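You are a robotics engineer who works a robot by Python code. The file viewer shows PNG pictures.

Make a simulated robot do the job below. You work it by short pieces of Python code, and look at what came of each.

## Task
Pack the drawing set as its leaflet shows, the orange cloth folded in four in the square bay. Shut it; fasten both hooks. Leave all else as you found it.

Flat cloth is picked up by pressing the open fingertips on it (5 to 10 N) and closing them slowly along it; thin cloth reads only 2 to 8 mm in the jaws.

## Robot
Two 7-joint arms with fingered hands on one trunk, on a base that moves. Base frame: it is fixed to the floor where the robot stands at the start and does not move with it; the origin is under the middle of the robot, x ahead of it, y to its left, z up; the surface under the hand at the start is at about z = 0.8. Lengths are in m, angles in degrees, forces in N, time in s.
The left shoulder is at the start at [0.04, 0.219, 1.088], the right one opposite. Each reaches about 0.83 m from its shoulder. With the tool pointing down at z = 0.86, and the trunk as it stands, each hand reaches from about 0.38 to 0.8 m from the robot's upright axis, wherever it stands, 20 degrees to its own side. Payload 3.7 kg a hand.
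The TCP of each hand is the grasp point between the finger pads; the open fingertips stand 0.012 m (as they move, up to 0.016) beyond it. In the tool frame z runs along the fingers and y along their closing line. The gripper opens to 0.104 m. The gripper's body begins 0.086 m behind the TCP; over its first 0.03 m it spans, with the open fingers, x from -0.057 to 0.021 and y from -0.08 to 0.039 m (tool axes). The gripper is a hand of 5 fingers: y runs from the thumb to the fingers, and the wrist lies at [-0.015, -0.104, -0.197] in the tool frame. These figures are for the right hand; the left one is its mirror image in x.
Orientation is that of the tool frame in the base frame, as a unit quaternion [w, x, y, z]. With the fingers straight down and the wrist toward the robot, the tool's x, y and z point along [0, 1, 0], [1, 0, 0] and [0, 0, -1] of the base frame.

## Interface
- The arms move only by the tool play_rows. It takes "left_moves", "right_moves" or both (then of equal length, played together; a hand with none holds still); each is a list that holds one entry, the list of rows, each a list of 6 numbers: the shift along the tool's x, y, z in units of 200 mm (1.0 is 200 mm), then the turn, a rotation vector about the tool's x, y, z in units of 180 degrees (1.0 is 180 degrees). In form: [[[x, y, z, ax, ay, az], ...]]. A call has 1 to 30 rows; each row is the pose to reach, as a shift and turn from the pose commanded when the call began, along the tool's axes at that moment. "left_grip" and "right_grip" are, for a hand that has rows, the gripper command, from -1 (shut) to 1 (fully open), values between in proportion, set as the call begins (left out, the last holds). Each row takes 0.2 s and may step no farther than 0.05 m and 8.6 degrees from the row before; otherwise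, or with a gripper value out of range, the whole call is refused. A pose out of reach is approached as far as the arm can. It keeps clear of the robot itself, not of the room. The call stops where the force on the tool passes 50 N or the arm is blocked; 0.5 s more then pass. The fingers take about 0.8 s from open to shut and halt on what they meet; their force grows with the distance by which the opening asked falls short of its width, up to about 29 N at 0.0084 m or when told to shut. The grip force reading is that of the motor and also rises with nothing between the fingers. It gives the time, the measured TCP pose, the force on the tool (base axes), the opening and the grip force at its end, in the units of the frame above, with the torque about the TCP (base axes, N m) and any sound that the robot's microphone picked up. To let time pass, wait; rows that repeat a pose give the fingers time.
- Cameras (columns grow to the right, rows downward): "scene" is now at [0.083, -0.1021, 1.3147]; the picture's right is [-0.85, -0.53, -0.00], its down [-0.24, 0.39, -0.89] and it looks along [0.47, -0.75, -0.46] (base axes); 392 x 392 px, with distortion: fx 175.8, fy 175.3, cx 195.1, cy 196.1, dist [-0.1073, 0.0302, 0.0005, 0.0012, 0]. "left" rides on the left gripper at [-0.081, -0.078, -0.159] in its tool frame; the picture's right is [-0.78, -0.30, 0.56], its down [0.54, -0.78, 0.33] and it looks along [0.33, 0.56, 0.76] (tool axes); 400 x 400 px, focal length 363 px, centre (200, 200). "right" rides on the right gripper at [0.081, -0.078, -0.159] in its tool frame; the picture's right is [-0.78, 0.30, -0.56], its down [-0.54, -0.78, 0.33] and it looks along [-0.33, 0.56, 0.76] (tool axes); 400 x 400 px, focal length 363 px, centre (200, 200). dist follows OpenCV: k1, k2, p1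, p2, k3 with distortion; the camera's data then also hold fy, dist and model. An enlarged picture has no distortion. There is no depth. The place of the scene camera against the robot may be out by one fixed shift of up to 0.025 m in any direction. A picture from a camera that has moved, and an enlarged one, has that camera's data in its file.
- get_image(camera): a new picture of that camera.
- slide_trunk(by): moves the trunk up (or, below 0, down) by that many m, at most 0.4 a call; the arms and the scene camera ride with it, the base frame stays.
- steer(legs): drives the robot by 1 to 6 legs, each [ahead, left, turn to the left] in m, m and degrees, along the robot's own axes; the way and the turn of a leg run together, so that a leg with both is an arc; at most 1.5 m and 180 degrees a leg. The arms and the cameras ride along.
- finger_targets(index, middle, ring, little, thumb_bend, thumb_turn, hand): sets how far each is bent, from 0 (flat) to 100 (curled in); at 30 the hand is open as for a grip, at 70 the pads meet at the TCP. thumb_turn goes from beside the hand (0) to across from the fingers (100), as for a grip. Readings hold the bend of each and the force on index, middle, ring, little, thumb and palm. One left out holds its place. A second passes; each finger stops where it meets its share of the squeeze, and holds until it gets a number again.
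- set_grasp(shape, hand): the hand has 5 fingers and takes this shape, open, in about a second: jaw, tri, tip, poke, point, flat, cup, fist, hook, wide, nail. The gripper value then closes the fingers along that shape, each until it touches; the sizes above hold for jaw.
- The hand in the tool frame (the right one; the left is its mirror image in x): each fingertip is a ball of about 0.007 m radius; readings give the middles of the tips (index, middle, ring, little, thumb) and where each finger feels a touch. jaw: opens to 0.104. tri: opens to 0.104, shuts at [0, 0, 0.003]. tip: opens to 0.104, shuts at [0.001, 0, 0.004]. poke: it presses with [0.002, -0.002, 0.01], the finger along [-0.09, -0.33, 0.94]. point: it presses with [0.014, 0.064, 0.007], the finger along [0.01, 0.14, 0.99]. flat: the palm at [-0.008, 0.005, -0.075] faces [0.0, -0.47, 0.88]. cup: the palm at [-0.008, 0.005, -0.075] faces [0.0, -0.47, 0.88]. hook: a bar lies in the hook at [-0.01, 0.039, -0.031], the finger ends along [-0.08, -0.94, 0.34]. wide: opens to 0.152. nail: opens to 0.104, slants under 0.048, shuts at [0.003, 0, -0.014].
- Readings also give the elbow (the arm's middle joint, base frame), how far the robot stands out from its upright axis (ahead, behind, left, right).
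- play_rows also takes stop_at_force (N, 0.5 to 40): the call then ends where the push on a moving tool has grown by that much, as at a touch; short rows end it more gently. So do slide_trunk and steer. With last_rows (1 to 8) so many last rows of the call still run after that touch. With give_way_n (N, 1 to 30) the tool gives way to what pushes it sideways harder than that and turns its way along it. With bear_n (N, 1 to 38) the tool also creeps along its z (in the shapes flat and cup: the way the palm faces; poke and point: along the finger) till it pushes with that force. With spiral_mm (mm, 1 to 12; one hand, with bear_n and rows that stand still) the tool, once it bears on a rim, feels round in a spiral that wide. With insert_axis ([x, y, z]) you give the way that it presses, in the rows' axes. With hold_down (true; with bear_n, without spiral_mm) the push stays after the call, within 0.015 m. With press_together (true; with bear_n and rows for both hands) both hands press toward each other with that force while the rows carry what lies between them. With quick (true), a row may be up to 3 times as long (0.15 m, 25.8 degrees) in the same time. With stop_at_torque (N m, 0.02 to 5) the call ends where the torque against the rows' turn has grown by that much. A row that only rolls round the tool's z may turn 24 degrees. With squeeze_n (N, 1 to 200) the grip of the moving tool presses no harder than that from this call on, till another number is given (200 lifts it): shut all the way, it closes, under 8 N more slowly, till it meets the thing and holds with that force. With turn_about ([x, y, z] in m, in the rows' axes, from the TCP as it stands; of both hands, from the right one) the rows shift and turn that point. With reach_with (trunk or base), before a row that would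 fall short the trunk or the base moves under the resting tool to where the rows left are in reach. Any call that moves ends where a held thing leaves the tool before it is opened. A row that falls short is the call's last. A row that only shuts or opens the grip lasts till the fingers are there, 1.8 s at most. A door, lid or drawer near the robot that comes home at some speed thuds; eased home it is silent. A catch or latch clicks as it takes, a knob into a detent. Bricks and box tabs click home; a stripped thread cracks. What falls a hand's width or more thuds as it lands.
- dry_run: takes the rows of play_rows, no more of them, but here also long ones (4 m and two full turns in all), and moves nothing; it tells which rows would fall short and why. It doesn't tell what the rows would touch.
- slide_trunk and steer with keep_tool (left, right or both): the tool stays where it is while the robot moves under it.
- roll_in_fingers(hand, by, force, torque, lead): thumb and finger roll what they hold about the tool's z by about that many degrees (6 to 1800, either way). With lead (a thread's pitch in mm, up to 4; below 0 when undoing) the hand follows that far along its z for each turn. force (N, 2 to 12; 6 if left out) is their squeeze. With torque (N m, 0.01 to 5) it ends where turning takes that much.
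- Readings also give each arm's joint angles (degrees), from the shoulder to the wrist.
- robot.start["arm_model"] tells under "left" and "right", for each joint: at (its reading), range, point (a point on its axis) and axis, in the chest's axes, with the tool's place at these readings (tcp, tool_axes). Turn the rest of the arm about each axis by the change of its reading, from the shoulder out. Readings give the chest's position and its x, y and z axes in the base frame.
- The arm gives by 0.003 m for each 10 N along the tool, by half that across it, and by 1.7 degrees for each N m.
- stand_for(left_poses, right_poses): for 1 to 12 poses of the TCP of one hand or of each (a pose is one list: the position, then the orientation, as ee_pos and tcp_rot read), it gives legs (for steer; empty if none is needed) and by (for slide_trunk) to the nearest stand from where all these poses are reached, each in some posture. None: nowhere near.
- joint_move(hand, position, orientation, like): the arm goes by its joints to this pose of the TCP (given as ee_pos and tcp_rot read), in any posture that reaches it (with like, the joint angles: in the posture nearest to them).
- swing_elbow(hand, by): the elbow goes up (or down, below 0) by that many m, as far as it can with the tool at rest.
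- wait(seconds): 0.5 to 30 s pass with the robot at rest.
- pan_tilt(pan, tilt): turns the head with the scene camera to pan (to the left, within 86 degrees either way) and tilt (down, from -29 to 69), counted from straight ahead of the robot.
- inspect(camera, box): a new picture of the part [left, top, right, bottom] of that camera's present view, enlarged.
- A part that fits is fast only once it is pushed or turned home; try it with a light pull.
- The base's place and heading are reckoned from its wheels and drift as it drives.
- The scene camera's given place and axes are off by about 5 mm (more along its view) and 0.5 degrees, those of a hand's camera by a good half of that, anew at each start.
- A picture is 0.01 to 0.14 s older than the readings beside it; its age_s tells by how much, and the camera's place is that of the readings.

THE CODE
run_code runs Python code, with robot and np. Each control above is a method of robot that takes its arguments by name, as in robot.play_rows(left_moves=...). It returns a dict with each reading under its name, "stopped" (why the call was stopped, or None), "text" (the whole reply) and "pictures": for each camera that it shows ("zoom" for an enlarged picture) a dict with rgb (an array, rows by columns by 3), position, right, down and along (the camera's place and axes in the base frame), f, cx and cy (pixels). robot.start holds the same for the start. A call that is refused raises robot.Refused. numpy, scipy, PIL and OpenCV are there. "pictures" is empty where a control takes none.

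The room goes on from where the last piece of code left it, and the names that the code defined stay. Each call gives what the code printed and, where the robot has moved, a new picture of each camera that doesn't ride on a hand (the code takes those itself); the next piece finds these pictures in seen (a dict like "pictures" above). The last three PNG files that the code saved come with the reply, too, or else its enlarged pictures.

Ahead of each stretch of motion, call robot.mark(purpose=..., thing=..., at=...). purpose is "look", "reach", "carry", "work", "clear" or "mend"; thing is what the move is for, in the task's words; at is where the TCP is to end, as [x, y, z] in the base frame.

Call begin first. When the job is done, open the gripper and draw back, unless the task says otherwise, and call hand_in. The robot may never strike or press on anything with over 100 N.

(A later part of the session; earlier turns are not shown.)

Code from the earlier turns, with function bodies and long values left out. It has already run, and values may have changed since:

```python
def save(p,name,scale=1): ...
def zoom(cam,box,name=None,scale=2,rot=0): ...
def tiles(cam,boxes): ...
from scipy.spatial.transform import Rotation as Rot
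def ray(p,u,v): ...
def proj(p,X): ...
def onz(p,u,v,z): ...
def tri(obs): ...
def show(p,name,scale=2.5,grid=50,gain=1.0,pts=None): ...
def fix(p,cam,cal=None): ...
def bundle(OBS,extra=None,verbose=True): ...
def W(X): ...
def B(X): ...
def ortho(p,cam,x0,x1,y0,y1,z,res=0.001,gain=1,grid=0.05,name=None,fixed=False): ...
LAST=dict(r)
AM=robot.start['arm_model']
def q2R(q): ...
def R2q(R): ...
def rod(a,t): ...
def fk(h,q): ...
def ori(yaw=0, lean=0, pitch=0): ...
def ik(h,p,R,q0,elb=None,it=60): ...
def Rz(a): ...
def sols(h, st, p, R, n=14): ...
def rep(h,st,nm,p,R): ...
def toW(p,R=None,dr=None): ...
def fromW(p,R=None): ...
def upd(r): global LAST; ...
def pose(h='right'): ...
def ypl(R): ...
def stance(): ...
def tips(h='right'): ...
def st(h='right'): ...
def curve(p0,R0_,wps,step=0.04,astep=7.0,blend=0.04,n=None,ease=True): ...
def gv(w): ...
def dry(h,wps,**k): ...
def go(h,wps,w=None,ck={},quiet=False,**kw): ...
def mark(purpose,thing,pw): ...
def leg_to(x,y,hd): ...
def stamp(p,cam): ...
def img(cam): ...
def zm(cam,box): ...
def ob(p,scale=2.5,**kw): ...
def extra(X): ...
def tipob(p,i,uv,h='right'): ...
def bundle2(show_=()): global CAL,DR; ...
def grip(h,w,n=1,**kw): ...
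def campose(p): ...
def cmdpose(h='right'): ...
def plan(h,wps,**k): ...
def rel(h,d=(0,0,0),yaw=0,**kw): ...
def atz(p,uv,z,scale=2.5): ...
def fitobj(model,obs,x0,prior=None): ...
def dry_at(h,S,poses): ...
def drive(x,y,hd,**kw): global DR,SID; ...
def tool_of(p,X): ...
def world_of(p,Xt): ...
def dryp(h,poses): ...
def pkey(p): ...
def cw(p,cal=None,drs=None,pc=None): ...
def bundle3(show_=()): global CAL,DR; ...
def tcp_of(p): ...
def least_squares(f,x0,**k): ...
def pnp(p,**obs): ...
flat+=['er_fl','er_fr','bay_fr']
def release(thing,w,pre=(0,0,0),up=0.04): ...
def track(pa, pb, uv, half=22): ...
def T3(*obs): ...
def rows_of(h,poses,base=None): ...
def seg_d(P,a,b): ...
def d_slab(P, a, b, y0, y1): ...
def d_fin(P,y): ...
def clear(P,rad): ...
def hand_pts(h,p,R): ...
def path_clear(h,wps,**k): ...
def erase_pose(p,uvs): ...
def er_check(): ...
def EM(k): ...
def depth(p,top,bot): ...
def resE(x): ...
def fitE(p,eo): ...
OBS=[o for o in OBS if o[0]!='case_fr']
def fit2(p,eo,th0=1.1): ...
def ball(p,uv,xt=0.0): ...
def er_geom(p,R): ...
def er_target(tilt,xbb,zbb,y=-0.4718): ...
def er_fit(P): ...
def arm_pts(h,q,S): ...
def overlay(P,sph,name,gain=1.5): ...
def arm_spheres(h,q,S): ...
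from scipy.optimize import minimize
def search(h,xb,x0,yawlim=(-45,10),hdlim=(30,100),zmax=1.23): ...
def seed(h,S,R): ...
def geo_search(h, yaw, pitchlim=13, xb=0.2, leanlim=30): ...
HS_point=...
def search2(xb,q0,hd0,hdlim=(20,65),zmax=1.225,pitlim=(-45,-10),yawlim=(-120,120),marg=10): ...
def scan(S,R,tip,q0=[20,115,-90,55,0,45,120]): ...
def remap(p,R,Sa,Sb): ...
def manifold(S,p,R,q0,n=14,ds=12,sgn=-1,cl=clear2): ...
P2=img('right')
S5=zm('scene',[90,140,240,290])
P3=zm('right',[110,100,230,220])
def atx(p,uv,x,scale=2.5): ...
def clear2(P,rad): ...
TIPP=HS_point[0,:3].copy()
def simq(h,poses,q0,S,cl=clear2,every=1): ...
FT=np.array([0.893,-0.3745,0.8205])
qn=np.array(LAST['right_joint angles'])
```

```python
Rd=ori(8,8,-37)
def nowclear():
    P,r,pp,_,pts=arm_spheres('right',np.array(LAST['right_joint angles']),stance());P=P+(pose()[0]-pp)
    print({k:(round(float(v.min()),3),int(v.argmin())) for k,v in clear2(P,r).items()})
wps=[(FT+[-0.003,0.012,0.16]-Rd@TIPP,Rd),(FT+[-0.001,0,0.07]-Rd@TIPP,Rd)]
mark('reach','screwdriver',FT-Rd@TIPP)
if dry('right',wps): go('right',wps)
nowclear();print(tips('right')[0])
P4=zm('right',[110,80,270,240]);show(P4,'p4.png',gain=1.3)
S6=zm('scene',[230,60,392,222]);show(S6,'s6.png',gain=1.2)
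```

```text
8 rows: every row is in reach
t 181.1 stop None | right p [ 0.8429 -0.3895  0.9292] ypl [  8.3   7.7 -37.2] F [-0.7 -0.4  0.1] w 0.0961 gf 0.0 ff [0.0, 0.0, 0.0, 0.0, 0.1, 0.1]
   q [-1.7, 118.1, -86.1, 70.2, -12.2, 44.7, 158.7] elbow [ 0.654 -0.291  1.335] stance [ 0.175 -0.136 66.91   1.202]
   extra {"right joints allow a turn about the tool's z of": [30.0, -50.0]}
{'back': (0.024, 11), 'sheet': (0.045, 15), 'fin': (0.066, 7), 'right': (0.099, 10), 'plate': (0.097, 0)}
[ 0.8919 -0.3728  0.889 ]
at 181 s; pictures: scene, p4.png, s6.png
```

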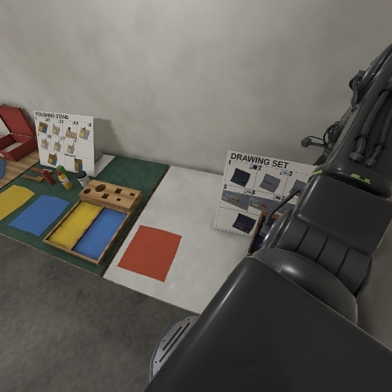

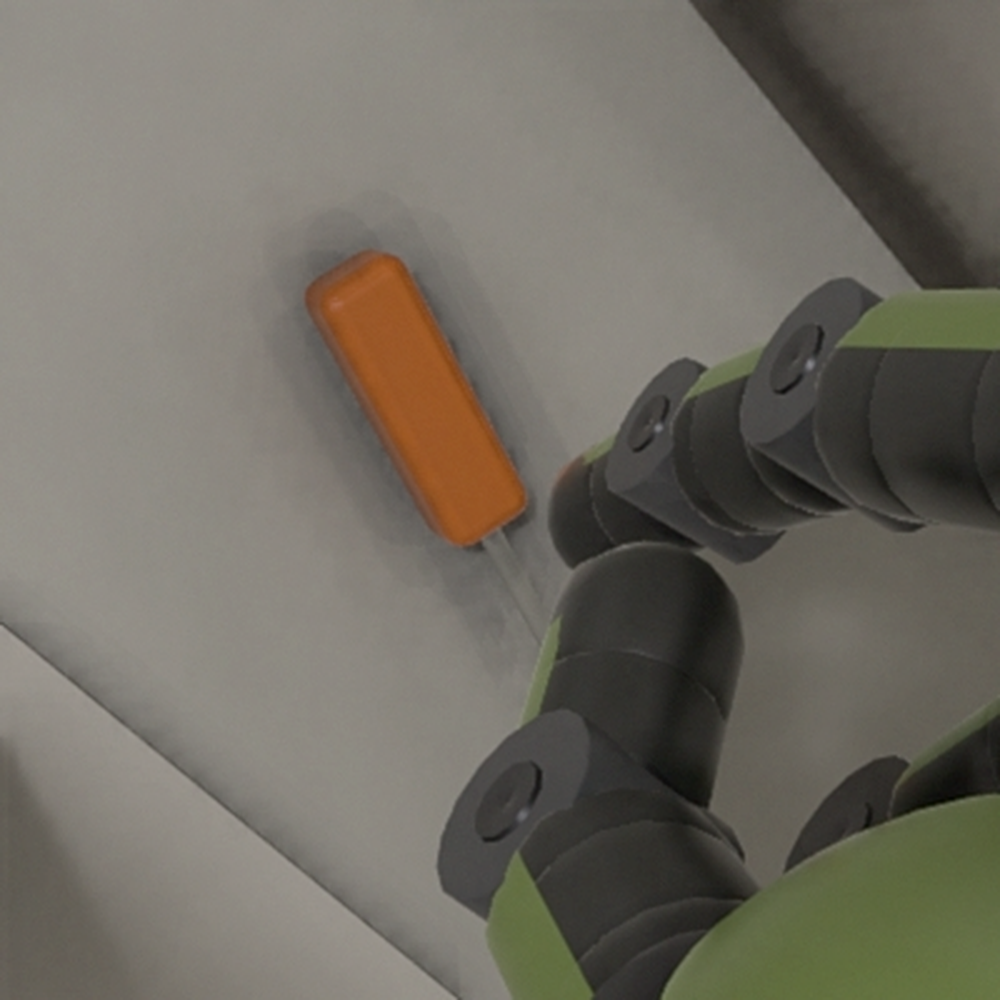

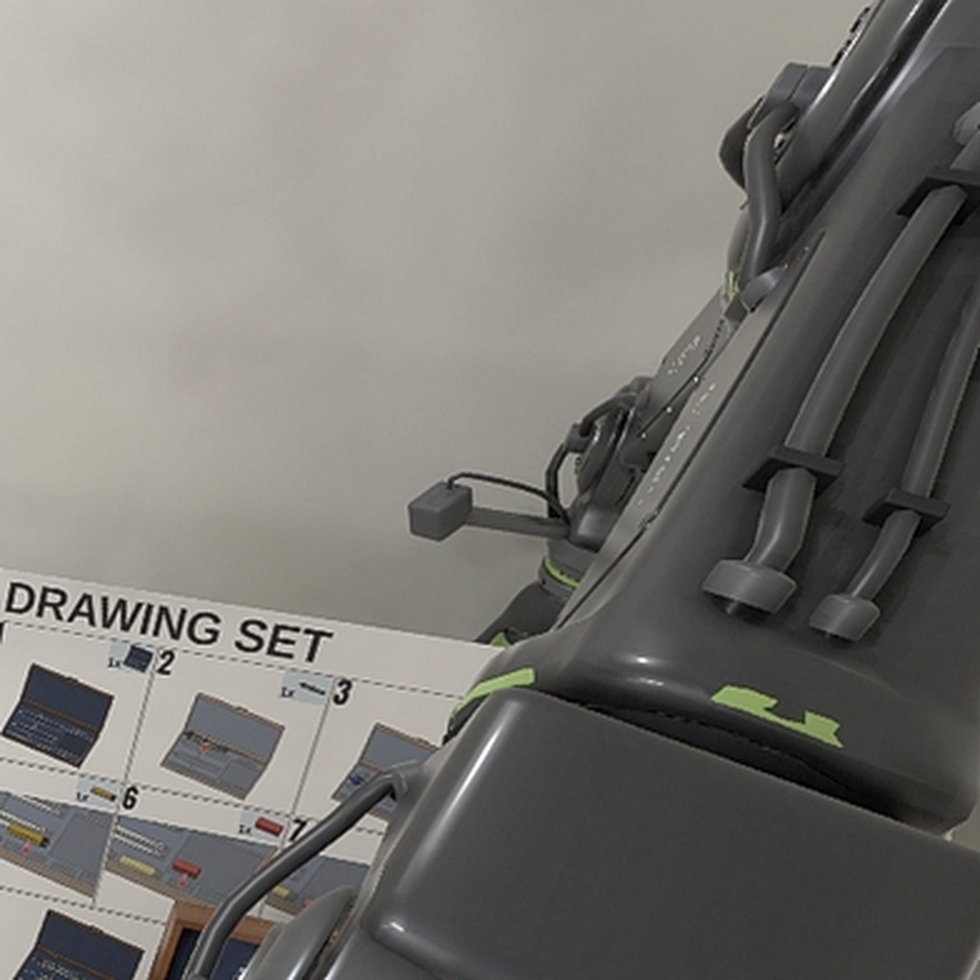

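```python
a=atz(P4,(368,282),0.8125);b_=atz(P4,(495,524),0.8125);print(a,b_,(a+b_)/2,np.degrees(np.arctan2(-(a-b_)[0],(a-b_)[1])))
print('tri', T3((P3,(462,262),2.5),(P4,(368,282),2.5)),T3((P3,(556,446),2.5),(P4,(495,524),2.5)))
tw=world_of(P4,np.array(LAST['right_fingertips'][0]));print('tip',tw,np.array(proj(cw(P4),tw))*2.5, 'r px',0.007/((tw-cw(P4)['position'])@cw(P4)['along'])*cw(P4)['f']*2.5)
print('edges',atz(P4,(690,2),0.8002),atz(P4,(918,287),0.8002),atz(P4,(2,626),0.8026),atz(P4,(455,996),0.8026))
print(cmdpose()[0],pose()[0],tcp_of(P4)[0])
```

```text
[ 0.8977 -0.3639  0.8125] [ 0.8874 -0.3992  0.8125] [ 0.8926 -0.3815  0.8125] -16.29599976707706
tri (array([ 0.8949, -0.358 ,  0.8305]), [0.0008, 0.0008]) (array([ 0.8826, -0.3831,  0.8523]), [0.0004, 0.0004])
tip [ 0.8884 -0.3758  0.8893] [610.8958 507.1345] r px 70.08209992312564
edges [ 0.9578 -0.3737  0.8002] [ 0.9576 -0.4282  0.8002] [ 0.8335 -0.3621  0.8026] [ 0.835  -0.4493  0.8026]
[ 0.8412 -0.39    0.9306] [ 0.8429 -0.3895  0.9292] [ 0.8396 -0.3924  0.9297]
at 181 s; pictures: scene
```

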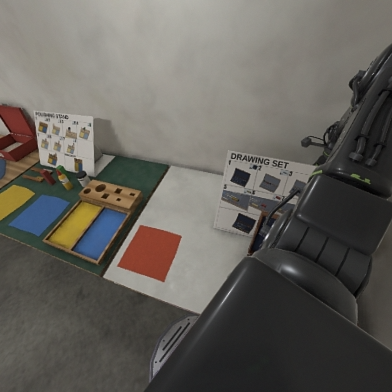

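```python
b=cmdpose()
tgt=b[0]+[0.005,-0.0007,-0.058]
mark('reach','screwdriver',tgt-[0,0,0.011])
go('right',[(tgt,None)],ck=dict(step=0.025))
nowclear();print(tips('right')[0])
P5=zm('right',[140,100,270,230]);show(P5,'p5.png',gain=1.3)
tw=world_of(P5,np.array(LAST['right_fingertips'][0]));print('tip',tw,np.array(proj(cw(P5),tw))*2.5,tcp_of(P5)[0])
```

```text
t 182.2 stop None | right p [ 0.8449 -0.3907  0.8726] ypl [  8.3   7.7 -37.2] F [ 0.1 -0.5 -0.9] w 0.0961 gf 0.2 ff [0.0, 0.1, 0.1, 0.0, 0.0, 0.1]
   q [-3.8, 110.0, -84.3, 65.8, -12.8, 41.0, 159.8] elbow [ 0.668 -0.294  1.29 ] stance [ 0.175 -0.136 66.91   1.202]
   extra {"right joints allow a turn about the tool's z of": [10.0, -40.0]}
{'back': (0.022, 11), 'sheet': (0.032, 34), 'fin': (0.052, 7), 'right': (0.098, 10), 'plate': (0.061, 0)}
[ 0.8938 -0.374   0.8324]
tip [ 0.8929 -0.3741  0.8321] [521.064  470.3387] [ 0.8442 -0.3908  0.8725]
at 182 s; pictures: scene, p5.png
```

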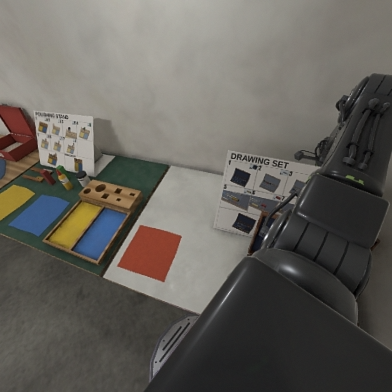

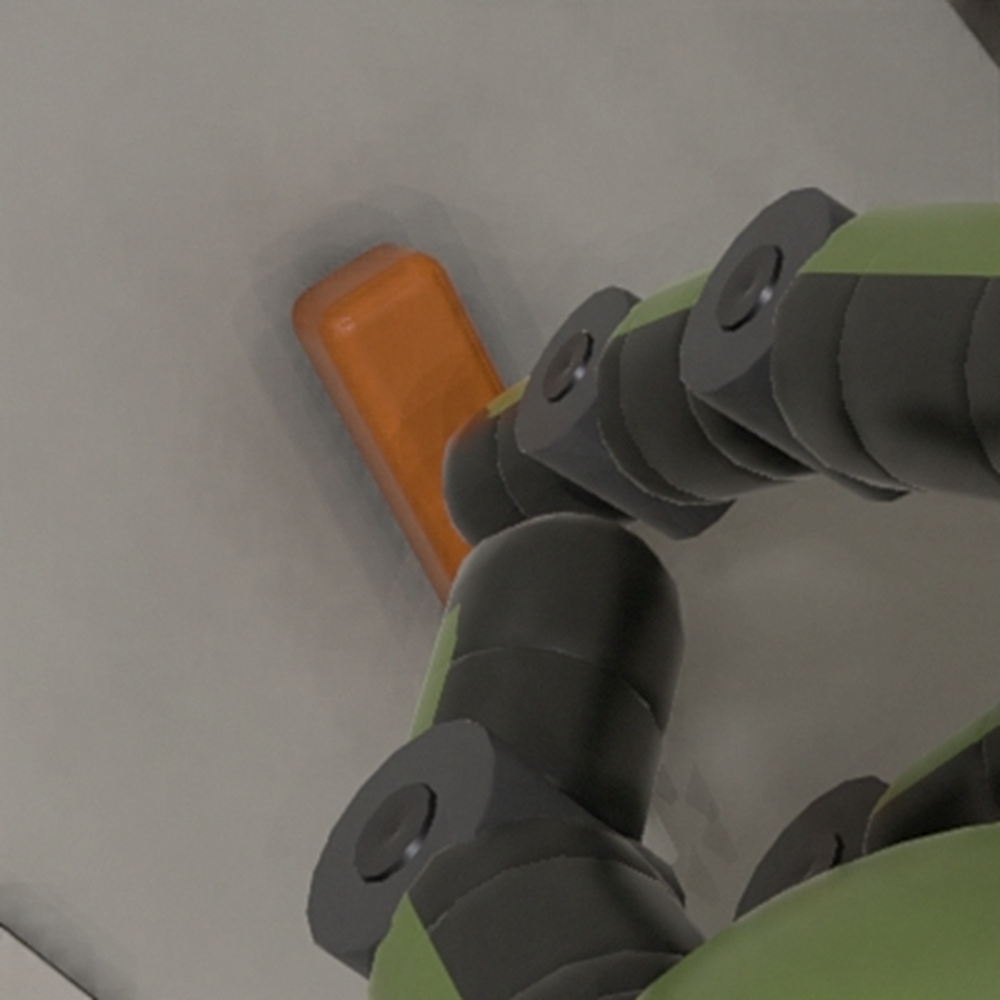

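```python
e1=atz(P5,(381,292),0.8125);sb=atz(P5,(500,388),0.812);sf=atz(P5,(462,545),0.812)
ax_=np.array([np.sin(np.radians(16.5)),np.cos(np.radians(16.5)),0]);nn=np.array([ax_[1],-ax_[0],0])
c=cw(P5)['position'];ball=atz(P5,(517,479),tw[2])
print(e1,sb,sf,'ball',ball)
print('along',(ball-e1)@ax_,'across',(ball-e1)@nn,'back edge',(sb-e1)@nn,'front edge',(sf-e1)@nn, 'front foot',(atz(P5,(400,512),0.802)-e1)@nn)
```

```text
[ 0.8978 -0.3619  0.8125] [ 0.8997 -0.3762  0.812 ] [ 0.8876 -0.3838  0.812 ] ball [ 0.8922 -0.3744  0.8321]
along -0.013503953188879723 across -0.0018622326274579176 back edge 0.005899139894202884 front edge -0.0035973199586330933 front foot -0.004991024849709739
at 182 s; pictures: none, as the robot has not moved
```

```python
b=cmdpose()
d0=np.array([0.0024,-0.0007,0])
ps=[(b[0]+d0+[0,0,z],b[1]) for z in (-0.004,-0.007,-0.009,-0.0105,-0.012,-0.0135,-0.015)]
mark('reach','screwdriver',ps[-2][0])
r=upd(robot.play_rows(right_moves=[rows_of('right',ps,b)],stop_at_force=1.5));st()
nowclear();print(tips('right')[0],cmdpose()[0])
P6=zm('right',[140,100,270,230]);show(P6,'p6.png',gain=1.3)
```

```text
t 184.2 stop stopped in row 7 (right hand): the force on the tool changed by as much as was asked; the commanded pose now lies on the row's line, as far along as the tool got | right p [ 0.8488 -0.3928  0.8605] ypl [  8.4   7.8 -37.3] F [ 0.5 -0.5  0.1] w 0.0961 gf 0.0 ff [0.1, 0.1, 0.0, 0.1, 0.1, 0.0]
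   q [-4.1, 107.7, -84.1, 63.6, -12.7, 40.9, 159.6] elbow [ 0.674 -0.296  1.28 ] stance [ 0.175 -0.136 66.91   1.202]
   extra {"right joints allow a turn about the tool's z of": [10.0, -40.0], 'stopped in row 7 (right hand)': "the force on the tool changed by as much as was asked; the commanded pose now lies on the row's line, as far along as the tool got"}
{'back': (0.018, 11), 'sheet': (0.025, 34), 'fin': (0.052, 7), 'right': (0.096, 10), 'plate': (0.06, 0)}
[ 0.8976 -0.3761  0.8202] [ 0.8489 -0.3912  0.8596]
at 184 s; pictures: scene, p6.png
```

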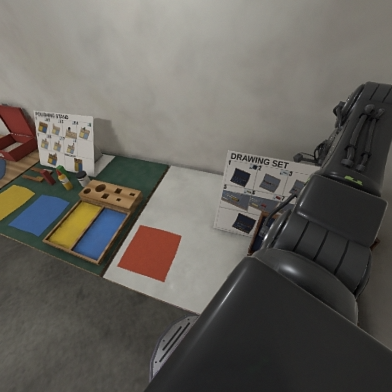

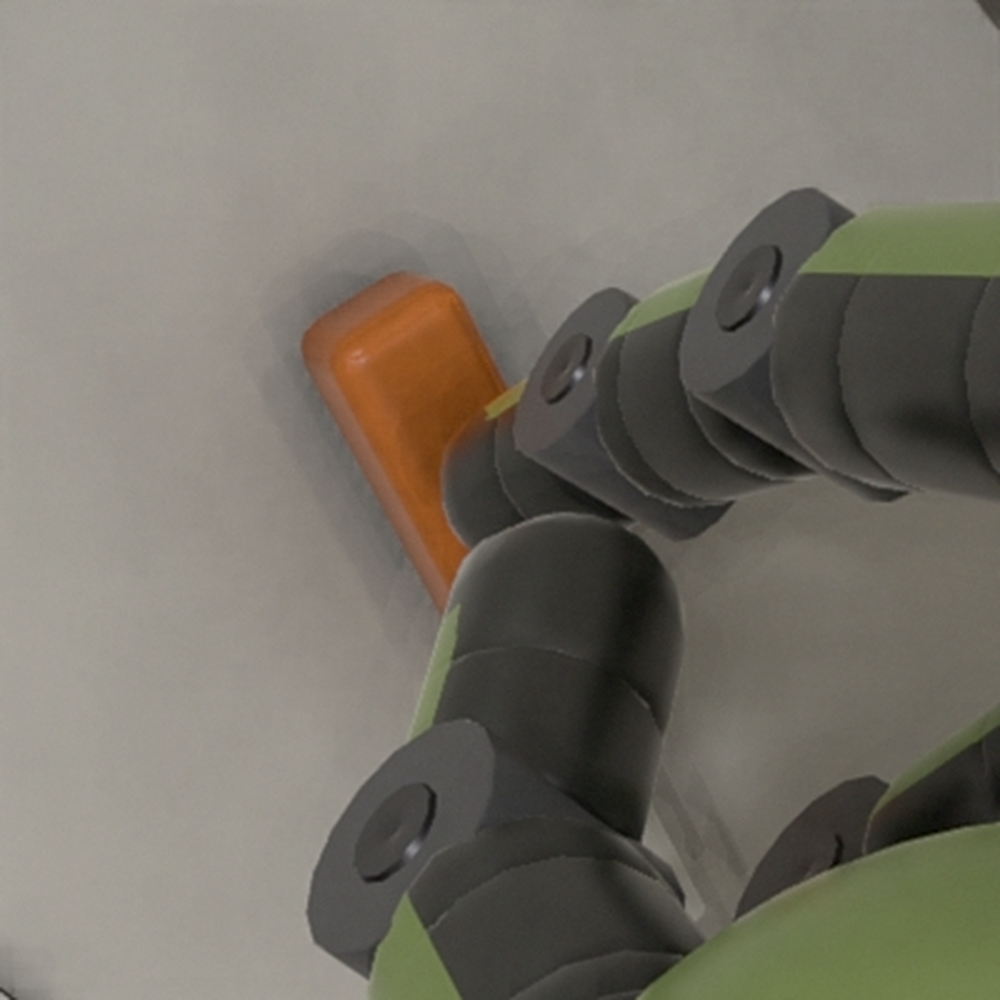

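```python
tw=world_of(P6,np.array(LAST['right_fingertips'][0]))
e1=atz(P6,(393,322),0.8125);ball=atz(P6,(517,479),tw[2])
print('along',(ball-e1)@ax_,'across',(ball-e1)@nn,'back edge',(atz(P6,(503,390),0.812)-e1)@nn,'front foot',(atz(P6,(400,530),0.802)-e1)@nn,tw)
b=cmdpose();dn=(b[1].T@np.array([0,0,-1.])).tolist()
mark('work','screwdriver',b[0]-[0,0,0.002])
try:
    r=upd(robot.play_rows(right_moves=[[[0]*6]*3],bear_n=3,hold_down=True,insert_axis=dn));st()
except robot.Refused as e: print('refused',e)
print(tips('right')[0],cmdpose()[0])
```

```text
along -0.014735382406160171 across 0.0017357339653337157 back edge 0.005916490342225393 front foot -0.0051130455531956725 [ 0.8956 -0.3759  0.8188]
t 184.9 stop None | right p [ 0.8491 -0.3908  0.8603] ypl [  8.3   7.8 -36.8] F [0.5 0.5 3.2] w 0.0961 gf 0.0 ff [2.7, 0.0, 0.0, 0.0, 0.1, 0.0]
   q [-4.1, 107.6, -84.0, 63.6, -12.7, 40.7, 159.7] elbow [ 0.673 -0.296  1.276] stance [ 0.175 -0.136 66.91   1.202]
   extra {'left_mean force': [-0.03, -0.05, 0.25], 'right_mean force': [0.07, 0.01, 1.59], 'right_still pressing with': 3, 'right_touch': [[0.0179, 0.068, 0.0048], None, None, None, None], "right joints allow a turn about the tool's z of": [10.0, -40.0]}
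[ 0.8966 -0.3747  0.8218] [ 0.8483 -0.3913  0.8582]
at 185 s; pictures: scene
```

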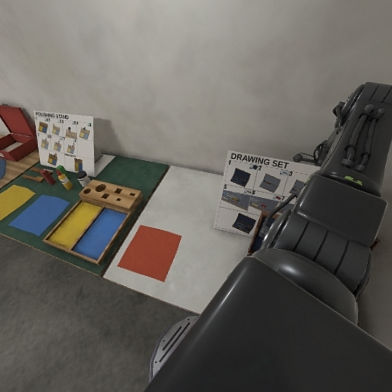

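```python
S=stance()
mark('carry','screwdriver',pose()[0]+[-0.01,0.41,0])
r=drive(S[0]-0.003,S[1]+0.12,S[2],stop_at_force=8)
nowclear();print(tips('right')[0])
P7=zm('right',[140,100,270,230]);show(P7,'p7.png',gain=1.3)
P8=img('right');show(P8,'p8.png',gain=1.3)
```

```text
t 188.0 stop None | right p [ 0.8439 -0.2753  0.8579] ypl [  8.2   7.6 -36.9] F [ 0.1  0.4 -0.4] w 0.0 gf 0.0 ff [0.0, 0.1, 0.1, 0.0, 0.0, 0.1]
   q [-4.1, 107.5, -84.1, 63.7, -12.6, 40.3, 159.7] elbow [ 0.67  -0.179  1.279] stance [ 0.168 -0.015 66.81   1.202]
{'back': (0.023, 11), 'sheet': (0.019, 34), 'fin': (0.046, 7), 'right': (0.213, 10), 'plate': (0.055, 0)}
[ 0.892  -0.259   0.8186]
at 188 s; pictures: scene, p7.png, p8.png
```

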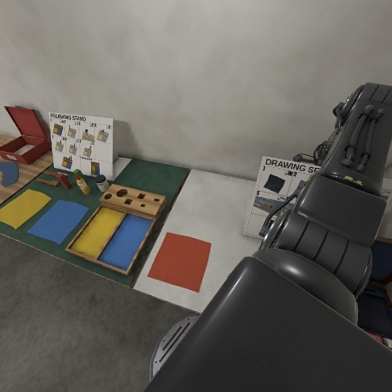

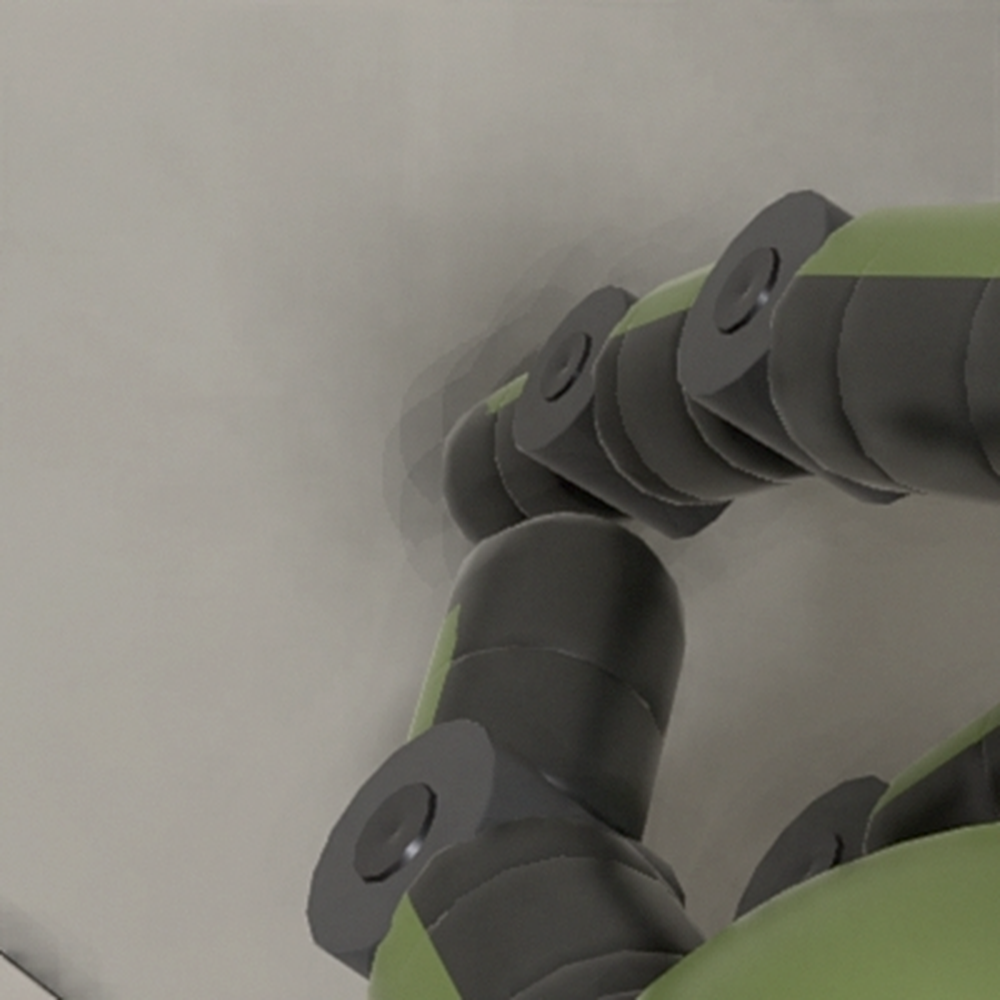

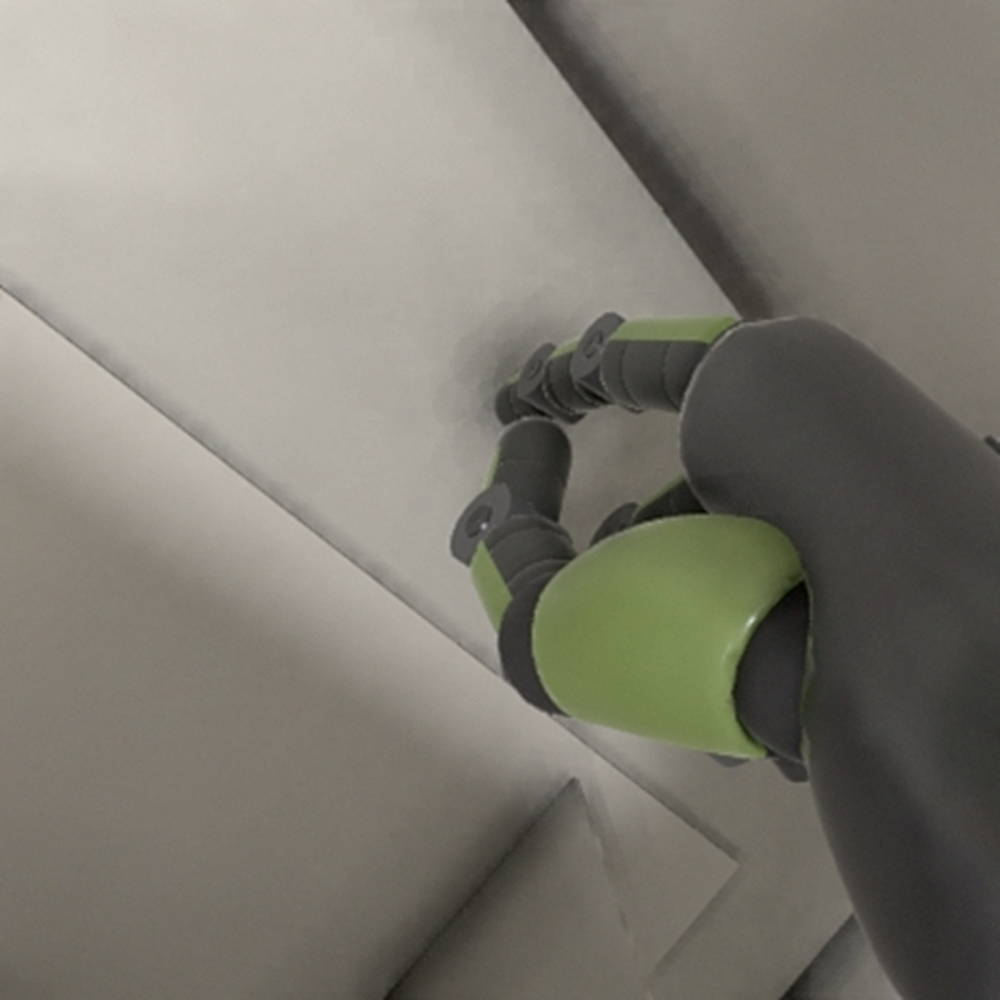

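```python
b=cmdpose();S=stance()
mark('mend','screwdriver',b[0]+[0,-0.09,0.045])
go('right',[(b[0]+[0,0,0.045],None)],ck=dict(step=0.03))
r=drive(S[0]+0.002,S[1]-0.09,S[2])
nowclear();print(tips('right')[0])
P9=img('right');show(P9,'p9.png',gain=1.3)
```

```text
t 189.1 stop None | right p [ 0.8427 -0.2736  0.9015] ypl [  8.2   7.6 -36.9] F [-0.5  0.5 -0.2] w 0.0 gf 0.1 ff [0.0, 0.1, 0.0, 0.0, 0.0, 0.0]
   q [-3.8, 114.0, -84.7, 67.7, -11.4, 42.7, 158.8] elbow [ 0.66  -0.176  1.31 ] stance [ 0.168 -0.015 66.81   1.202]
   extra {"right joints allow a turn about the tool's z of": [10.0, -50.0]}
t 190.8 stop None | right p [ 0.8465 -0.3619  0.9012] ypl [  8.3   7.6 -36.8] F [-0.3  0.2  0. ] w 0.0 gf 0.0 ff [0.1, 0.0, 0.0, 0.0, 0.0, 0.0]
   q [-3.8, 114.1, -84.7, 67.8, -11.4, 42.7, 158.9] elbow [ 0.661 -0.263  1.312] stance [ 0.167 -0.106 66.81   1.202]
{'back': (0.021, 11), 'sheet': (0.043, 15), 'fin': (0.061, 7), 'right': (0.126, 10), 'plate': (0.079, 0)}
[ 0.8947 -0.3454  0.8621]
at 191 s; pictures: scene, p9.png
```

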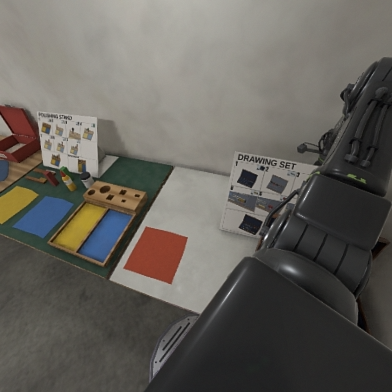

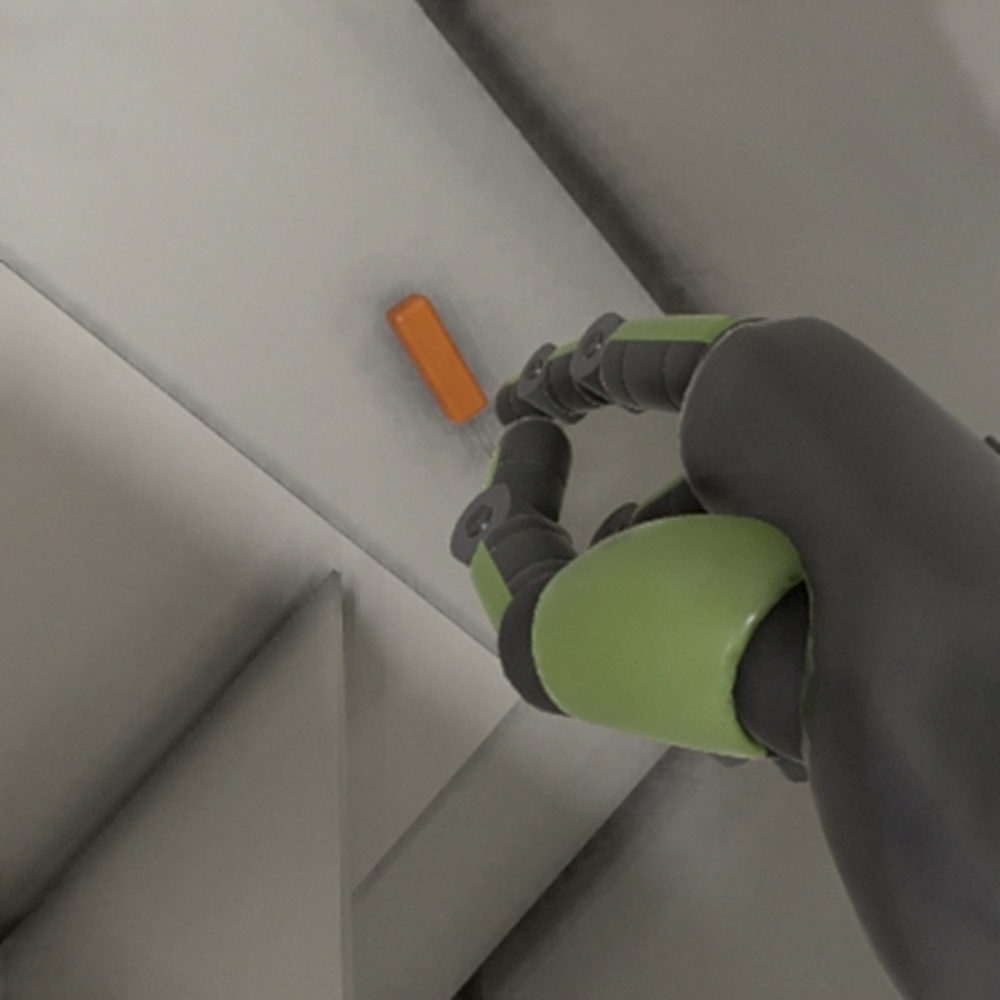

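```python
P10=zm('right',[110,90,260,240]);show(P10,'p10.png',gain=1.3)
print('fin foot',atz(P9,(336,571),0.8026),'edges',atz(P9,(416,2),0.8002),atz(P9,(660,305),0.8002),atz(P9,(2,262),0.8026))
a=atz(P9,(415,311),0.8125);b_=atz(P9,(473,412),0.8125);print(a,b_,(a+b_)/2,np.degrees(np.arctan2(-(a-b_)[0],(a-b_)[1])))
print(world_of(P9,np.array(LAST['right_fingertips'][0])),LAST['right_bend'])
```

```text
fin foot [ 0.8237 -0.3641  0.8026] edges [ 0.9581 -0.2692  0.8002] [ 0.9591 -0.3866  0.8002] [ 0.8319 -0.2413  0.8026]
[ 0.8968 -0.3239  0.8125] [ 0.8881 -0.358   0.8125] [ 0.8925 -0.341   0.8125] -14.284537772655373
[ 0.8916 -0.3465  0.8612] [29.0, 100.0, 100.0, 100.0, 98.0, 87.0]
at 191 s; pictures: p10.png
```

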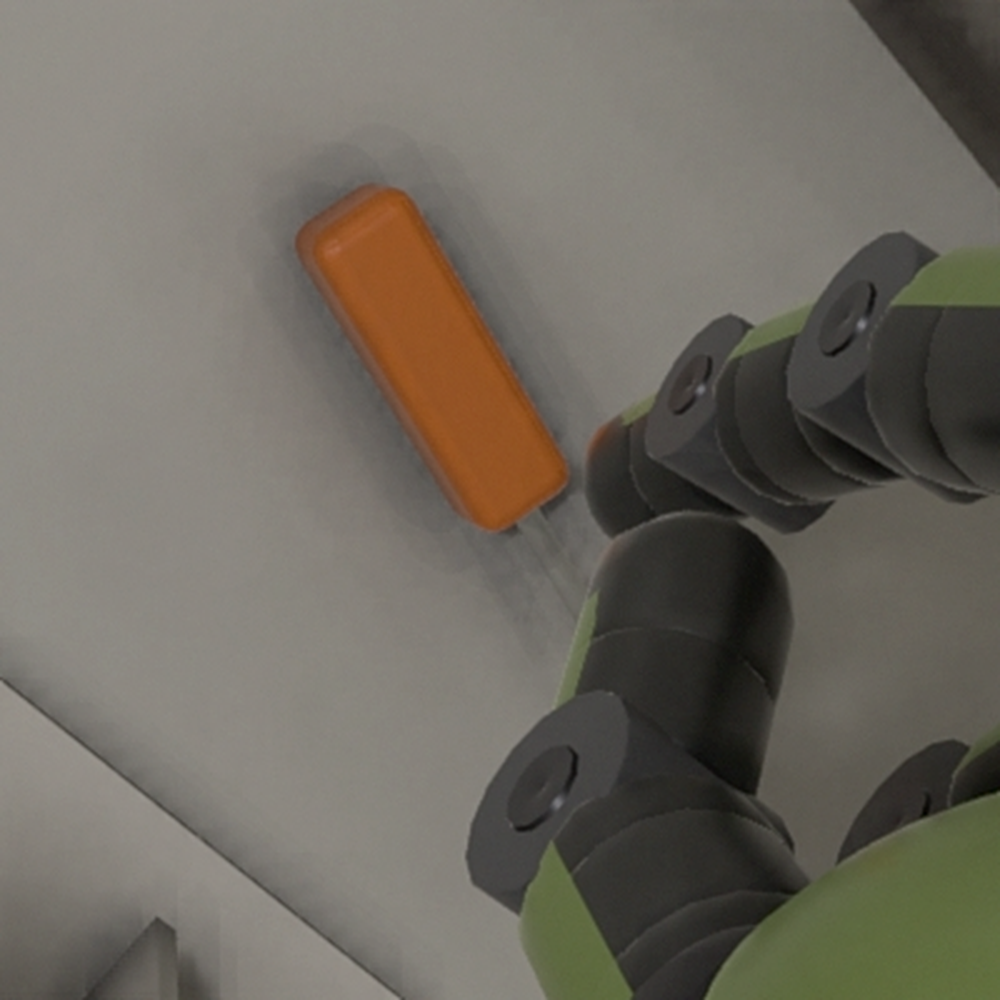

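```python
def clear3(P,rad):
    return {'back':0.966-P[:,0]-rad,'sheet':d_slab(P,(0.637,0.802),(0.789,1.065),-0.447,-0.035)-0.003-rad,'fin':np.minimum(d_fin(P-[0.003,0,0],-0.367),d_fin(P-[0.003,0,0],-0.119))-rad,'right':P[:,1]+0.533-rad}
def opt_at(S,tip,q0,Rprev,lam=0.02):
    lo,hi=np.array(AM['right']['range']).T
    def cons(v):
        P,r,p,R,pts=arm_spheres('right',v[:7]*57.3,S);return np.concatenate(list(clear3(P,r).values()))-v[7]
    def eq(v): return arm_spheres('right',v[:7]*57.3,S)[0][0]-tip
    def cost(v):
        R=arm_pts('right',v[:7]*57.3,S)[1];a=Rot.from_matrix(R@Rprev.T).as_rotvec();return 10*(-v[7]+lam*a@a+0.002*np.sum((v[:7]-q0/57.3)**2))
    s=minimize(cost,np.r_[q0/57.3,0],method='SLSQP',bounds=[((a+10)/57.3,(b-10)/57.3) for a,b in zip(lo,hi)]+[(-1,0.035)],constraints=[dict(type='ineq',fun=lambda v:cons(v)*10),dict(type='eq',fun=lambda v:eq(v)*10)],options=dict(maxiter=60))
    q=s.x[:7]*57.3;P,r,p,R,pts=arm_spheres('right',q,S)
    print(tip,'clr %.3f'%s.x[7],ypl(R).round(0),q.round(0),'elb',pts[3].round(3),{k:(round(float(v.min()),3),int(v.argmin())) for k,v in clear3(P,r).items()})
    return q,R
q=np.array(LAST['right_joint angles']);R=pose()[1];S=stance()
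for y in (-0.35,-0.28,-0.21,-0.14,-0.07,0.0,0.05):
    q,R=opt_at(S,np.array([0.891,y,0.8205]),q,R)
```

```text
[ 0.891  -0.35    0.8205] clr 0.027 [  0.   8. -40.] [-24. 107. -73.  59.  -0.  46. 162.] elb [ 0.68  -0.246  1.267] {'back': (0.027, 11), 'sheet': (0.027, 34), 'fin': (0.053, 7), 'right': (0.122, 10)}
[ 0.891  -0.28    0.8205] clr 0.028 [  0.   6. -39.] [-40. 114. -60.  67.   9.  42. 162.] elb [ 0.686 -0.198  1.284] {'back': (0.028, 11), 'sheet': (0.028, 34), 'fin': (0.086, 10), 'right': (0.189, 10)}
[ 0.891  -0.21    0.8205] clr 0.028 [  0.   3. -39.] [-50. 121. -52.  72.  18.  41. 162.] elb [ 0.687 -0.152  1.29 ] {'back': (0.028, 11), 'sheet': (0.028, 34), 'fin': (0.088, 5), 'right': (0.255, 11)}
[ 0.891  -0.14    0.8205] clr 0.028 [ -0.  -1. -39.] [-56. 126. -46.  72.  26.  43. 162.] elb [ 0.685 -0.12   1.29 ] {'back': (0.028, 12), 'sheet': (0.028, 34), 'fin': (0.053, 5), 'right': (0.305, 16)}
[ 0.891  -0.07    0.8205] clr 0.025 [  1. -10. -40.] [-56. 125. -38.  70.  27.  44. 162.] elb [ 0.687 -0.124  1.286] {'back': (0.025, 11), 'sheet': (0.025, 34), 'fin': (0.05, 7), 'right': (0.315, 19)}
[0.891  0.     0.8205] clr 0.020 [  8. -17. -37.] [-56. 120. -25.  68.  18.  42. 162.] elb [ 0.691 -0.14   1.274] {'back': (0.02, 11), 'sheet': (0.02, 33), 'fin': (0.07, 7), 'right': (0.315, 19)}
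[0.891  0.05   0.8205] clr 0.013 [ 29. -15. -27.] [-56. 115.  -9.  68.  -8.  34. 162.] elb [ 0.694 -0.158  1.262] {'back': (0.014, 11), 'sheet': (0.013, 34), 'fin': (0.075, 34), 'right': (0.313, 25)}
at 191 s; pictures: none, as the robot has not moved
```

```python
a=atz(P10,(366,221),0.8125);b_=atz(P10,(528,503),0.8125);hc=(a+b_)/2;ax_=(a-b_)/np.linalg.norm(a-b_);nn=np.array([ax_[1],-ax_[0],0]);print(a,b_,hc,ax_)
tw=world_of(P10,np.array(LAST['right_fingertips'][0]));ball=atz(P10,(650,474),tw[2]);print(tw,ball)
want=hc-0.006*ax_+0.0003*nn;want[2]=0.8235
b=cmdpose();Rn=ori(6,8,-38)
tgt=b[0]+b[1]@TIPP+(want-ball)-Rn@TIPP
print(want-ball)
mark('mend','screwdriver',tgt-[0,0,0.004])
go('right',[(tgt,Rn)],ck=dict(step=0.02));nowclear()
P11=zm('right',[140,100,270,230]);show(P11,'p11.png',gain=1.3)
tw=world_of(P11,np.array(LAST['right_fingertips'][0]));print(tw,atz(P11,(517,479),tw[2]))
```

```text
[ 0.8969 -0.3227  0.8125] [ 0.8878 -0.3584  0.8125] [ 0.8923 -0.3406  0.8125] [0.247 0.969 0.   ]
[ 0.8916 -0.3465  0.8612] [ 0.8924 -0.3457  0.8612]
[-0.0013 -0.0008 -0.0377]
t 191.9 stop None | right p [ 0.845  -0.3582  0.8663] ypl [  6.2   8.  -38.2] F [ 0.5 -1.3  0.7] w 0.0 gf 0.0 ff [0.0, 0.0, 0.0, 0.0, 0.0, 0.0]
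   q [-6.9, 108.4, -81.9, 63.8, -12.4, 42.4, 162.4] elbow [ 0.67  -0.263  1.284] stance [ 0.167 -0.106 66.91   1.201]
   extra {"right joints allow a turn about the tool's z of": [10.0, -40.0]}
{'back': (0.021, 11), 'sheet': (0.029, 34), 'fin': (0.052, 7), 'right': (0.128, 10), 'plate': (0.058, 0)}
[ 0.893  -0.3454  0.8254] [ 0.8931 -0.3449  0.8254]
at 192 s; pictures: scene, p11.png
```

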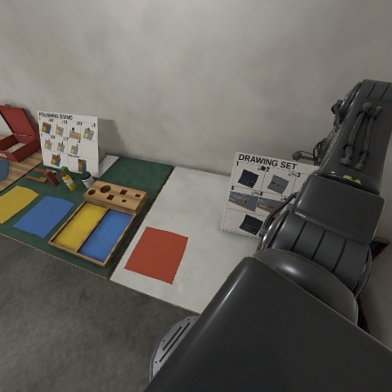

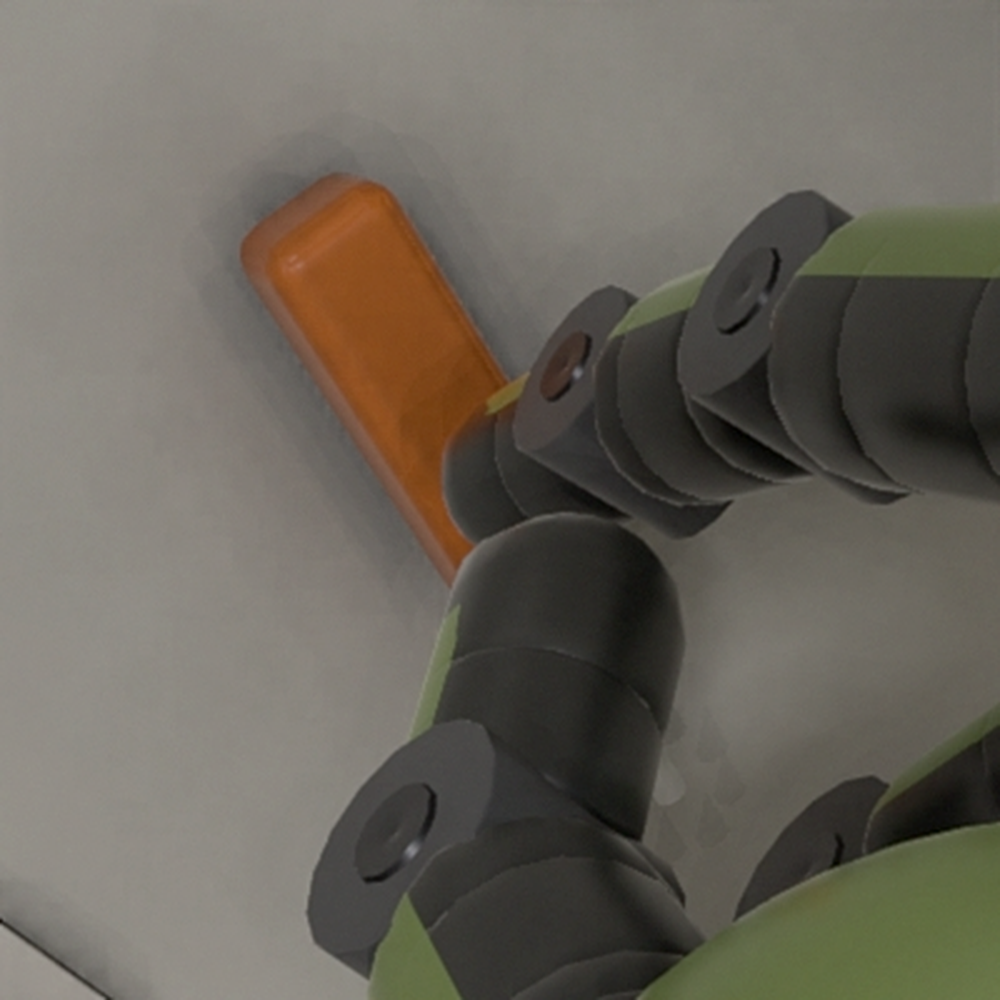

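```python
e1=atz(P11,(333,228),0.8125);ball=atz(P11,(517,479),tw[2])
acr=(ball-e1)@nn;print('along',(ball-e1)@ax_,'across',acr,'back edge',(atz(P11,(508,382),0.812)-e1)@nn,'front foot',(atz(P11,(380,478),0.802)-e1)@nn)
b=cmdpose();dn=(b[1].T@np.array([0,0,-1.])).tolist()
d0=nn*(0.0006-acr)
mark('mend','screwdriver',b[0]+[0,0.04,-0.005])
r=upd(robot.play_rows(right_moves=[rows_of('right',[(b[0]+d0+[0,0,-0.003],b[1]),(b[0]+d0+[0,0,-0.0045],b[1])],b)]))
b=cmdpose()
r=upd(robot.play_rows(right_moves=[[[0]*6]*2],bear_n=4,insert_axis=dn,hold_down=True));st()
P12=zm('right',[140,100,270,230]);show(P12,'p12.png',gain=1.3)
b=cmdpose()
ps=[(b[0]+[0,y,0],b[1]) for y in (0.002,0.006,0.011,0.016,0.021,0.026,0.031,0.036,0.04)]
r=upd(robot.play_rows(right_moves=[rows_of('right',ps,b)],bear_n=4,insert_axis=dn,hold_down=True));st();nowclear()
P13=zm('right',[140,100,270,230]);show(P13,'p13.png',gain=1.3)
print(atz(P12,(333,228),0.8125),tips('right')[0])
```

```text
along -0.022032227951357397 across -0.000496962921726728 back edge 0.006233489400238782 front foot -0.00572805553302803
t 193.4 stop None | right p [ 0.8472 -0.3593  0.8616] ypl [  6.2   8.  -37.8] F [-0.3  0.6  3.6] w 0.0959 gf 0.0 ff [3.7, 0.1, 0.0, 0.0, 0.1, 0.0]
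   q [-6.9, 107.4, -81.9, 62.8, -12.3, 42.0, 162.2] elbow [ 0.674 -0.266  1.277] stance [ 0.167 -0.106 66.91   1.202]
   extra {'left_mean force': [-0.4, 0.01, 0.25], 'right_mean force': [0.58, -0.07, 2.13], 'right_still pressing with': 4, 'right_touch': [[0.0192, 0.0679, 0.0054], None, None, None, None], "right joints allow a turn about the tool's z of": [10.0, -40.0]}
t 195.6 stop None | right p [ 0.8457 -0.3195  0.8597] ypl [  6.2   8.1 -37.7] F [ 0.2 -0.2  5.2] w 0.0 gf 0.0 ff [4.0, 0.0, 0.1, 0.1, 0.0, 0.0]
   q [-12.4, 109.8, -72.6, 67.9, -18.1, 40.2, 170.3] elbow [ 0.677 -0.25   1.29 ] stance [ 0.167 -0.106 66.91   1.202]
   extra {'right_still pressing with': 4, 'right_touch': [[0.0192, 0.0694, 0.0044], None, None, None, None], "right joints allow a turn about the tool's z of": [0.0, -50.0]}
{'back': (0.021, 11), 'sheet': (0.025, 34), 'fin': (0.05, 7), 'right': (0.167, 10), 'plate': (0.057, 0)}
[ 0.899  -0.3231  0.8125] [ 0.8941 -0.3062  0.8198]
at 196 s; pictures: scene, p12.png, p13.png
```

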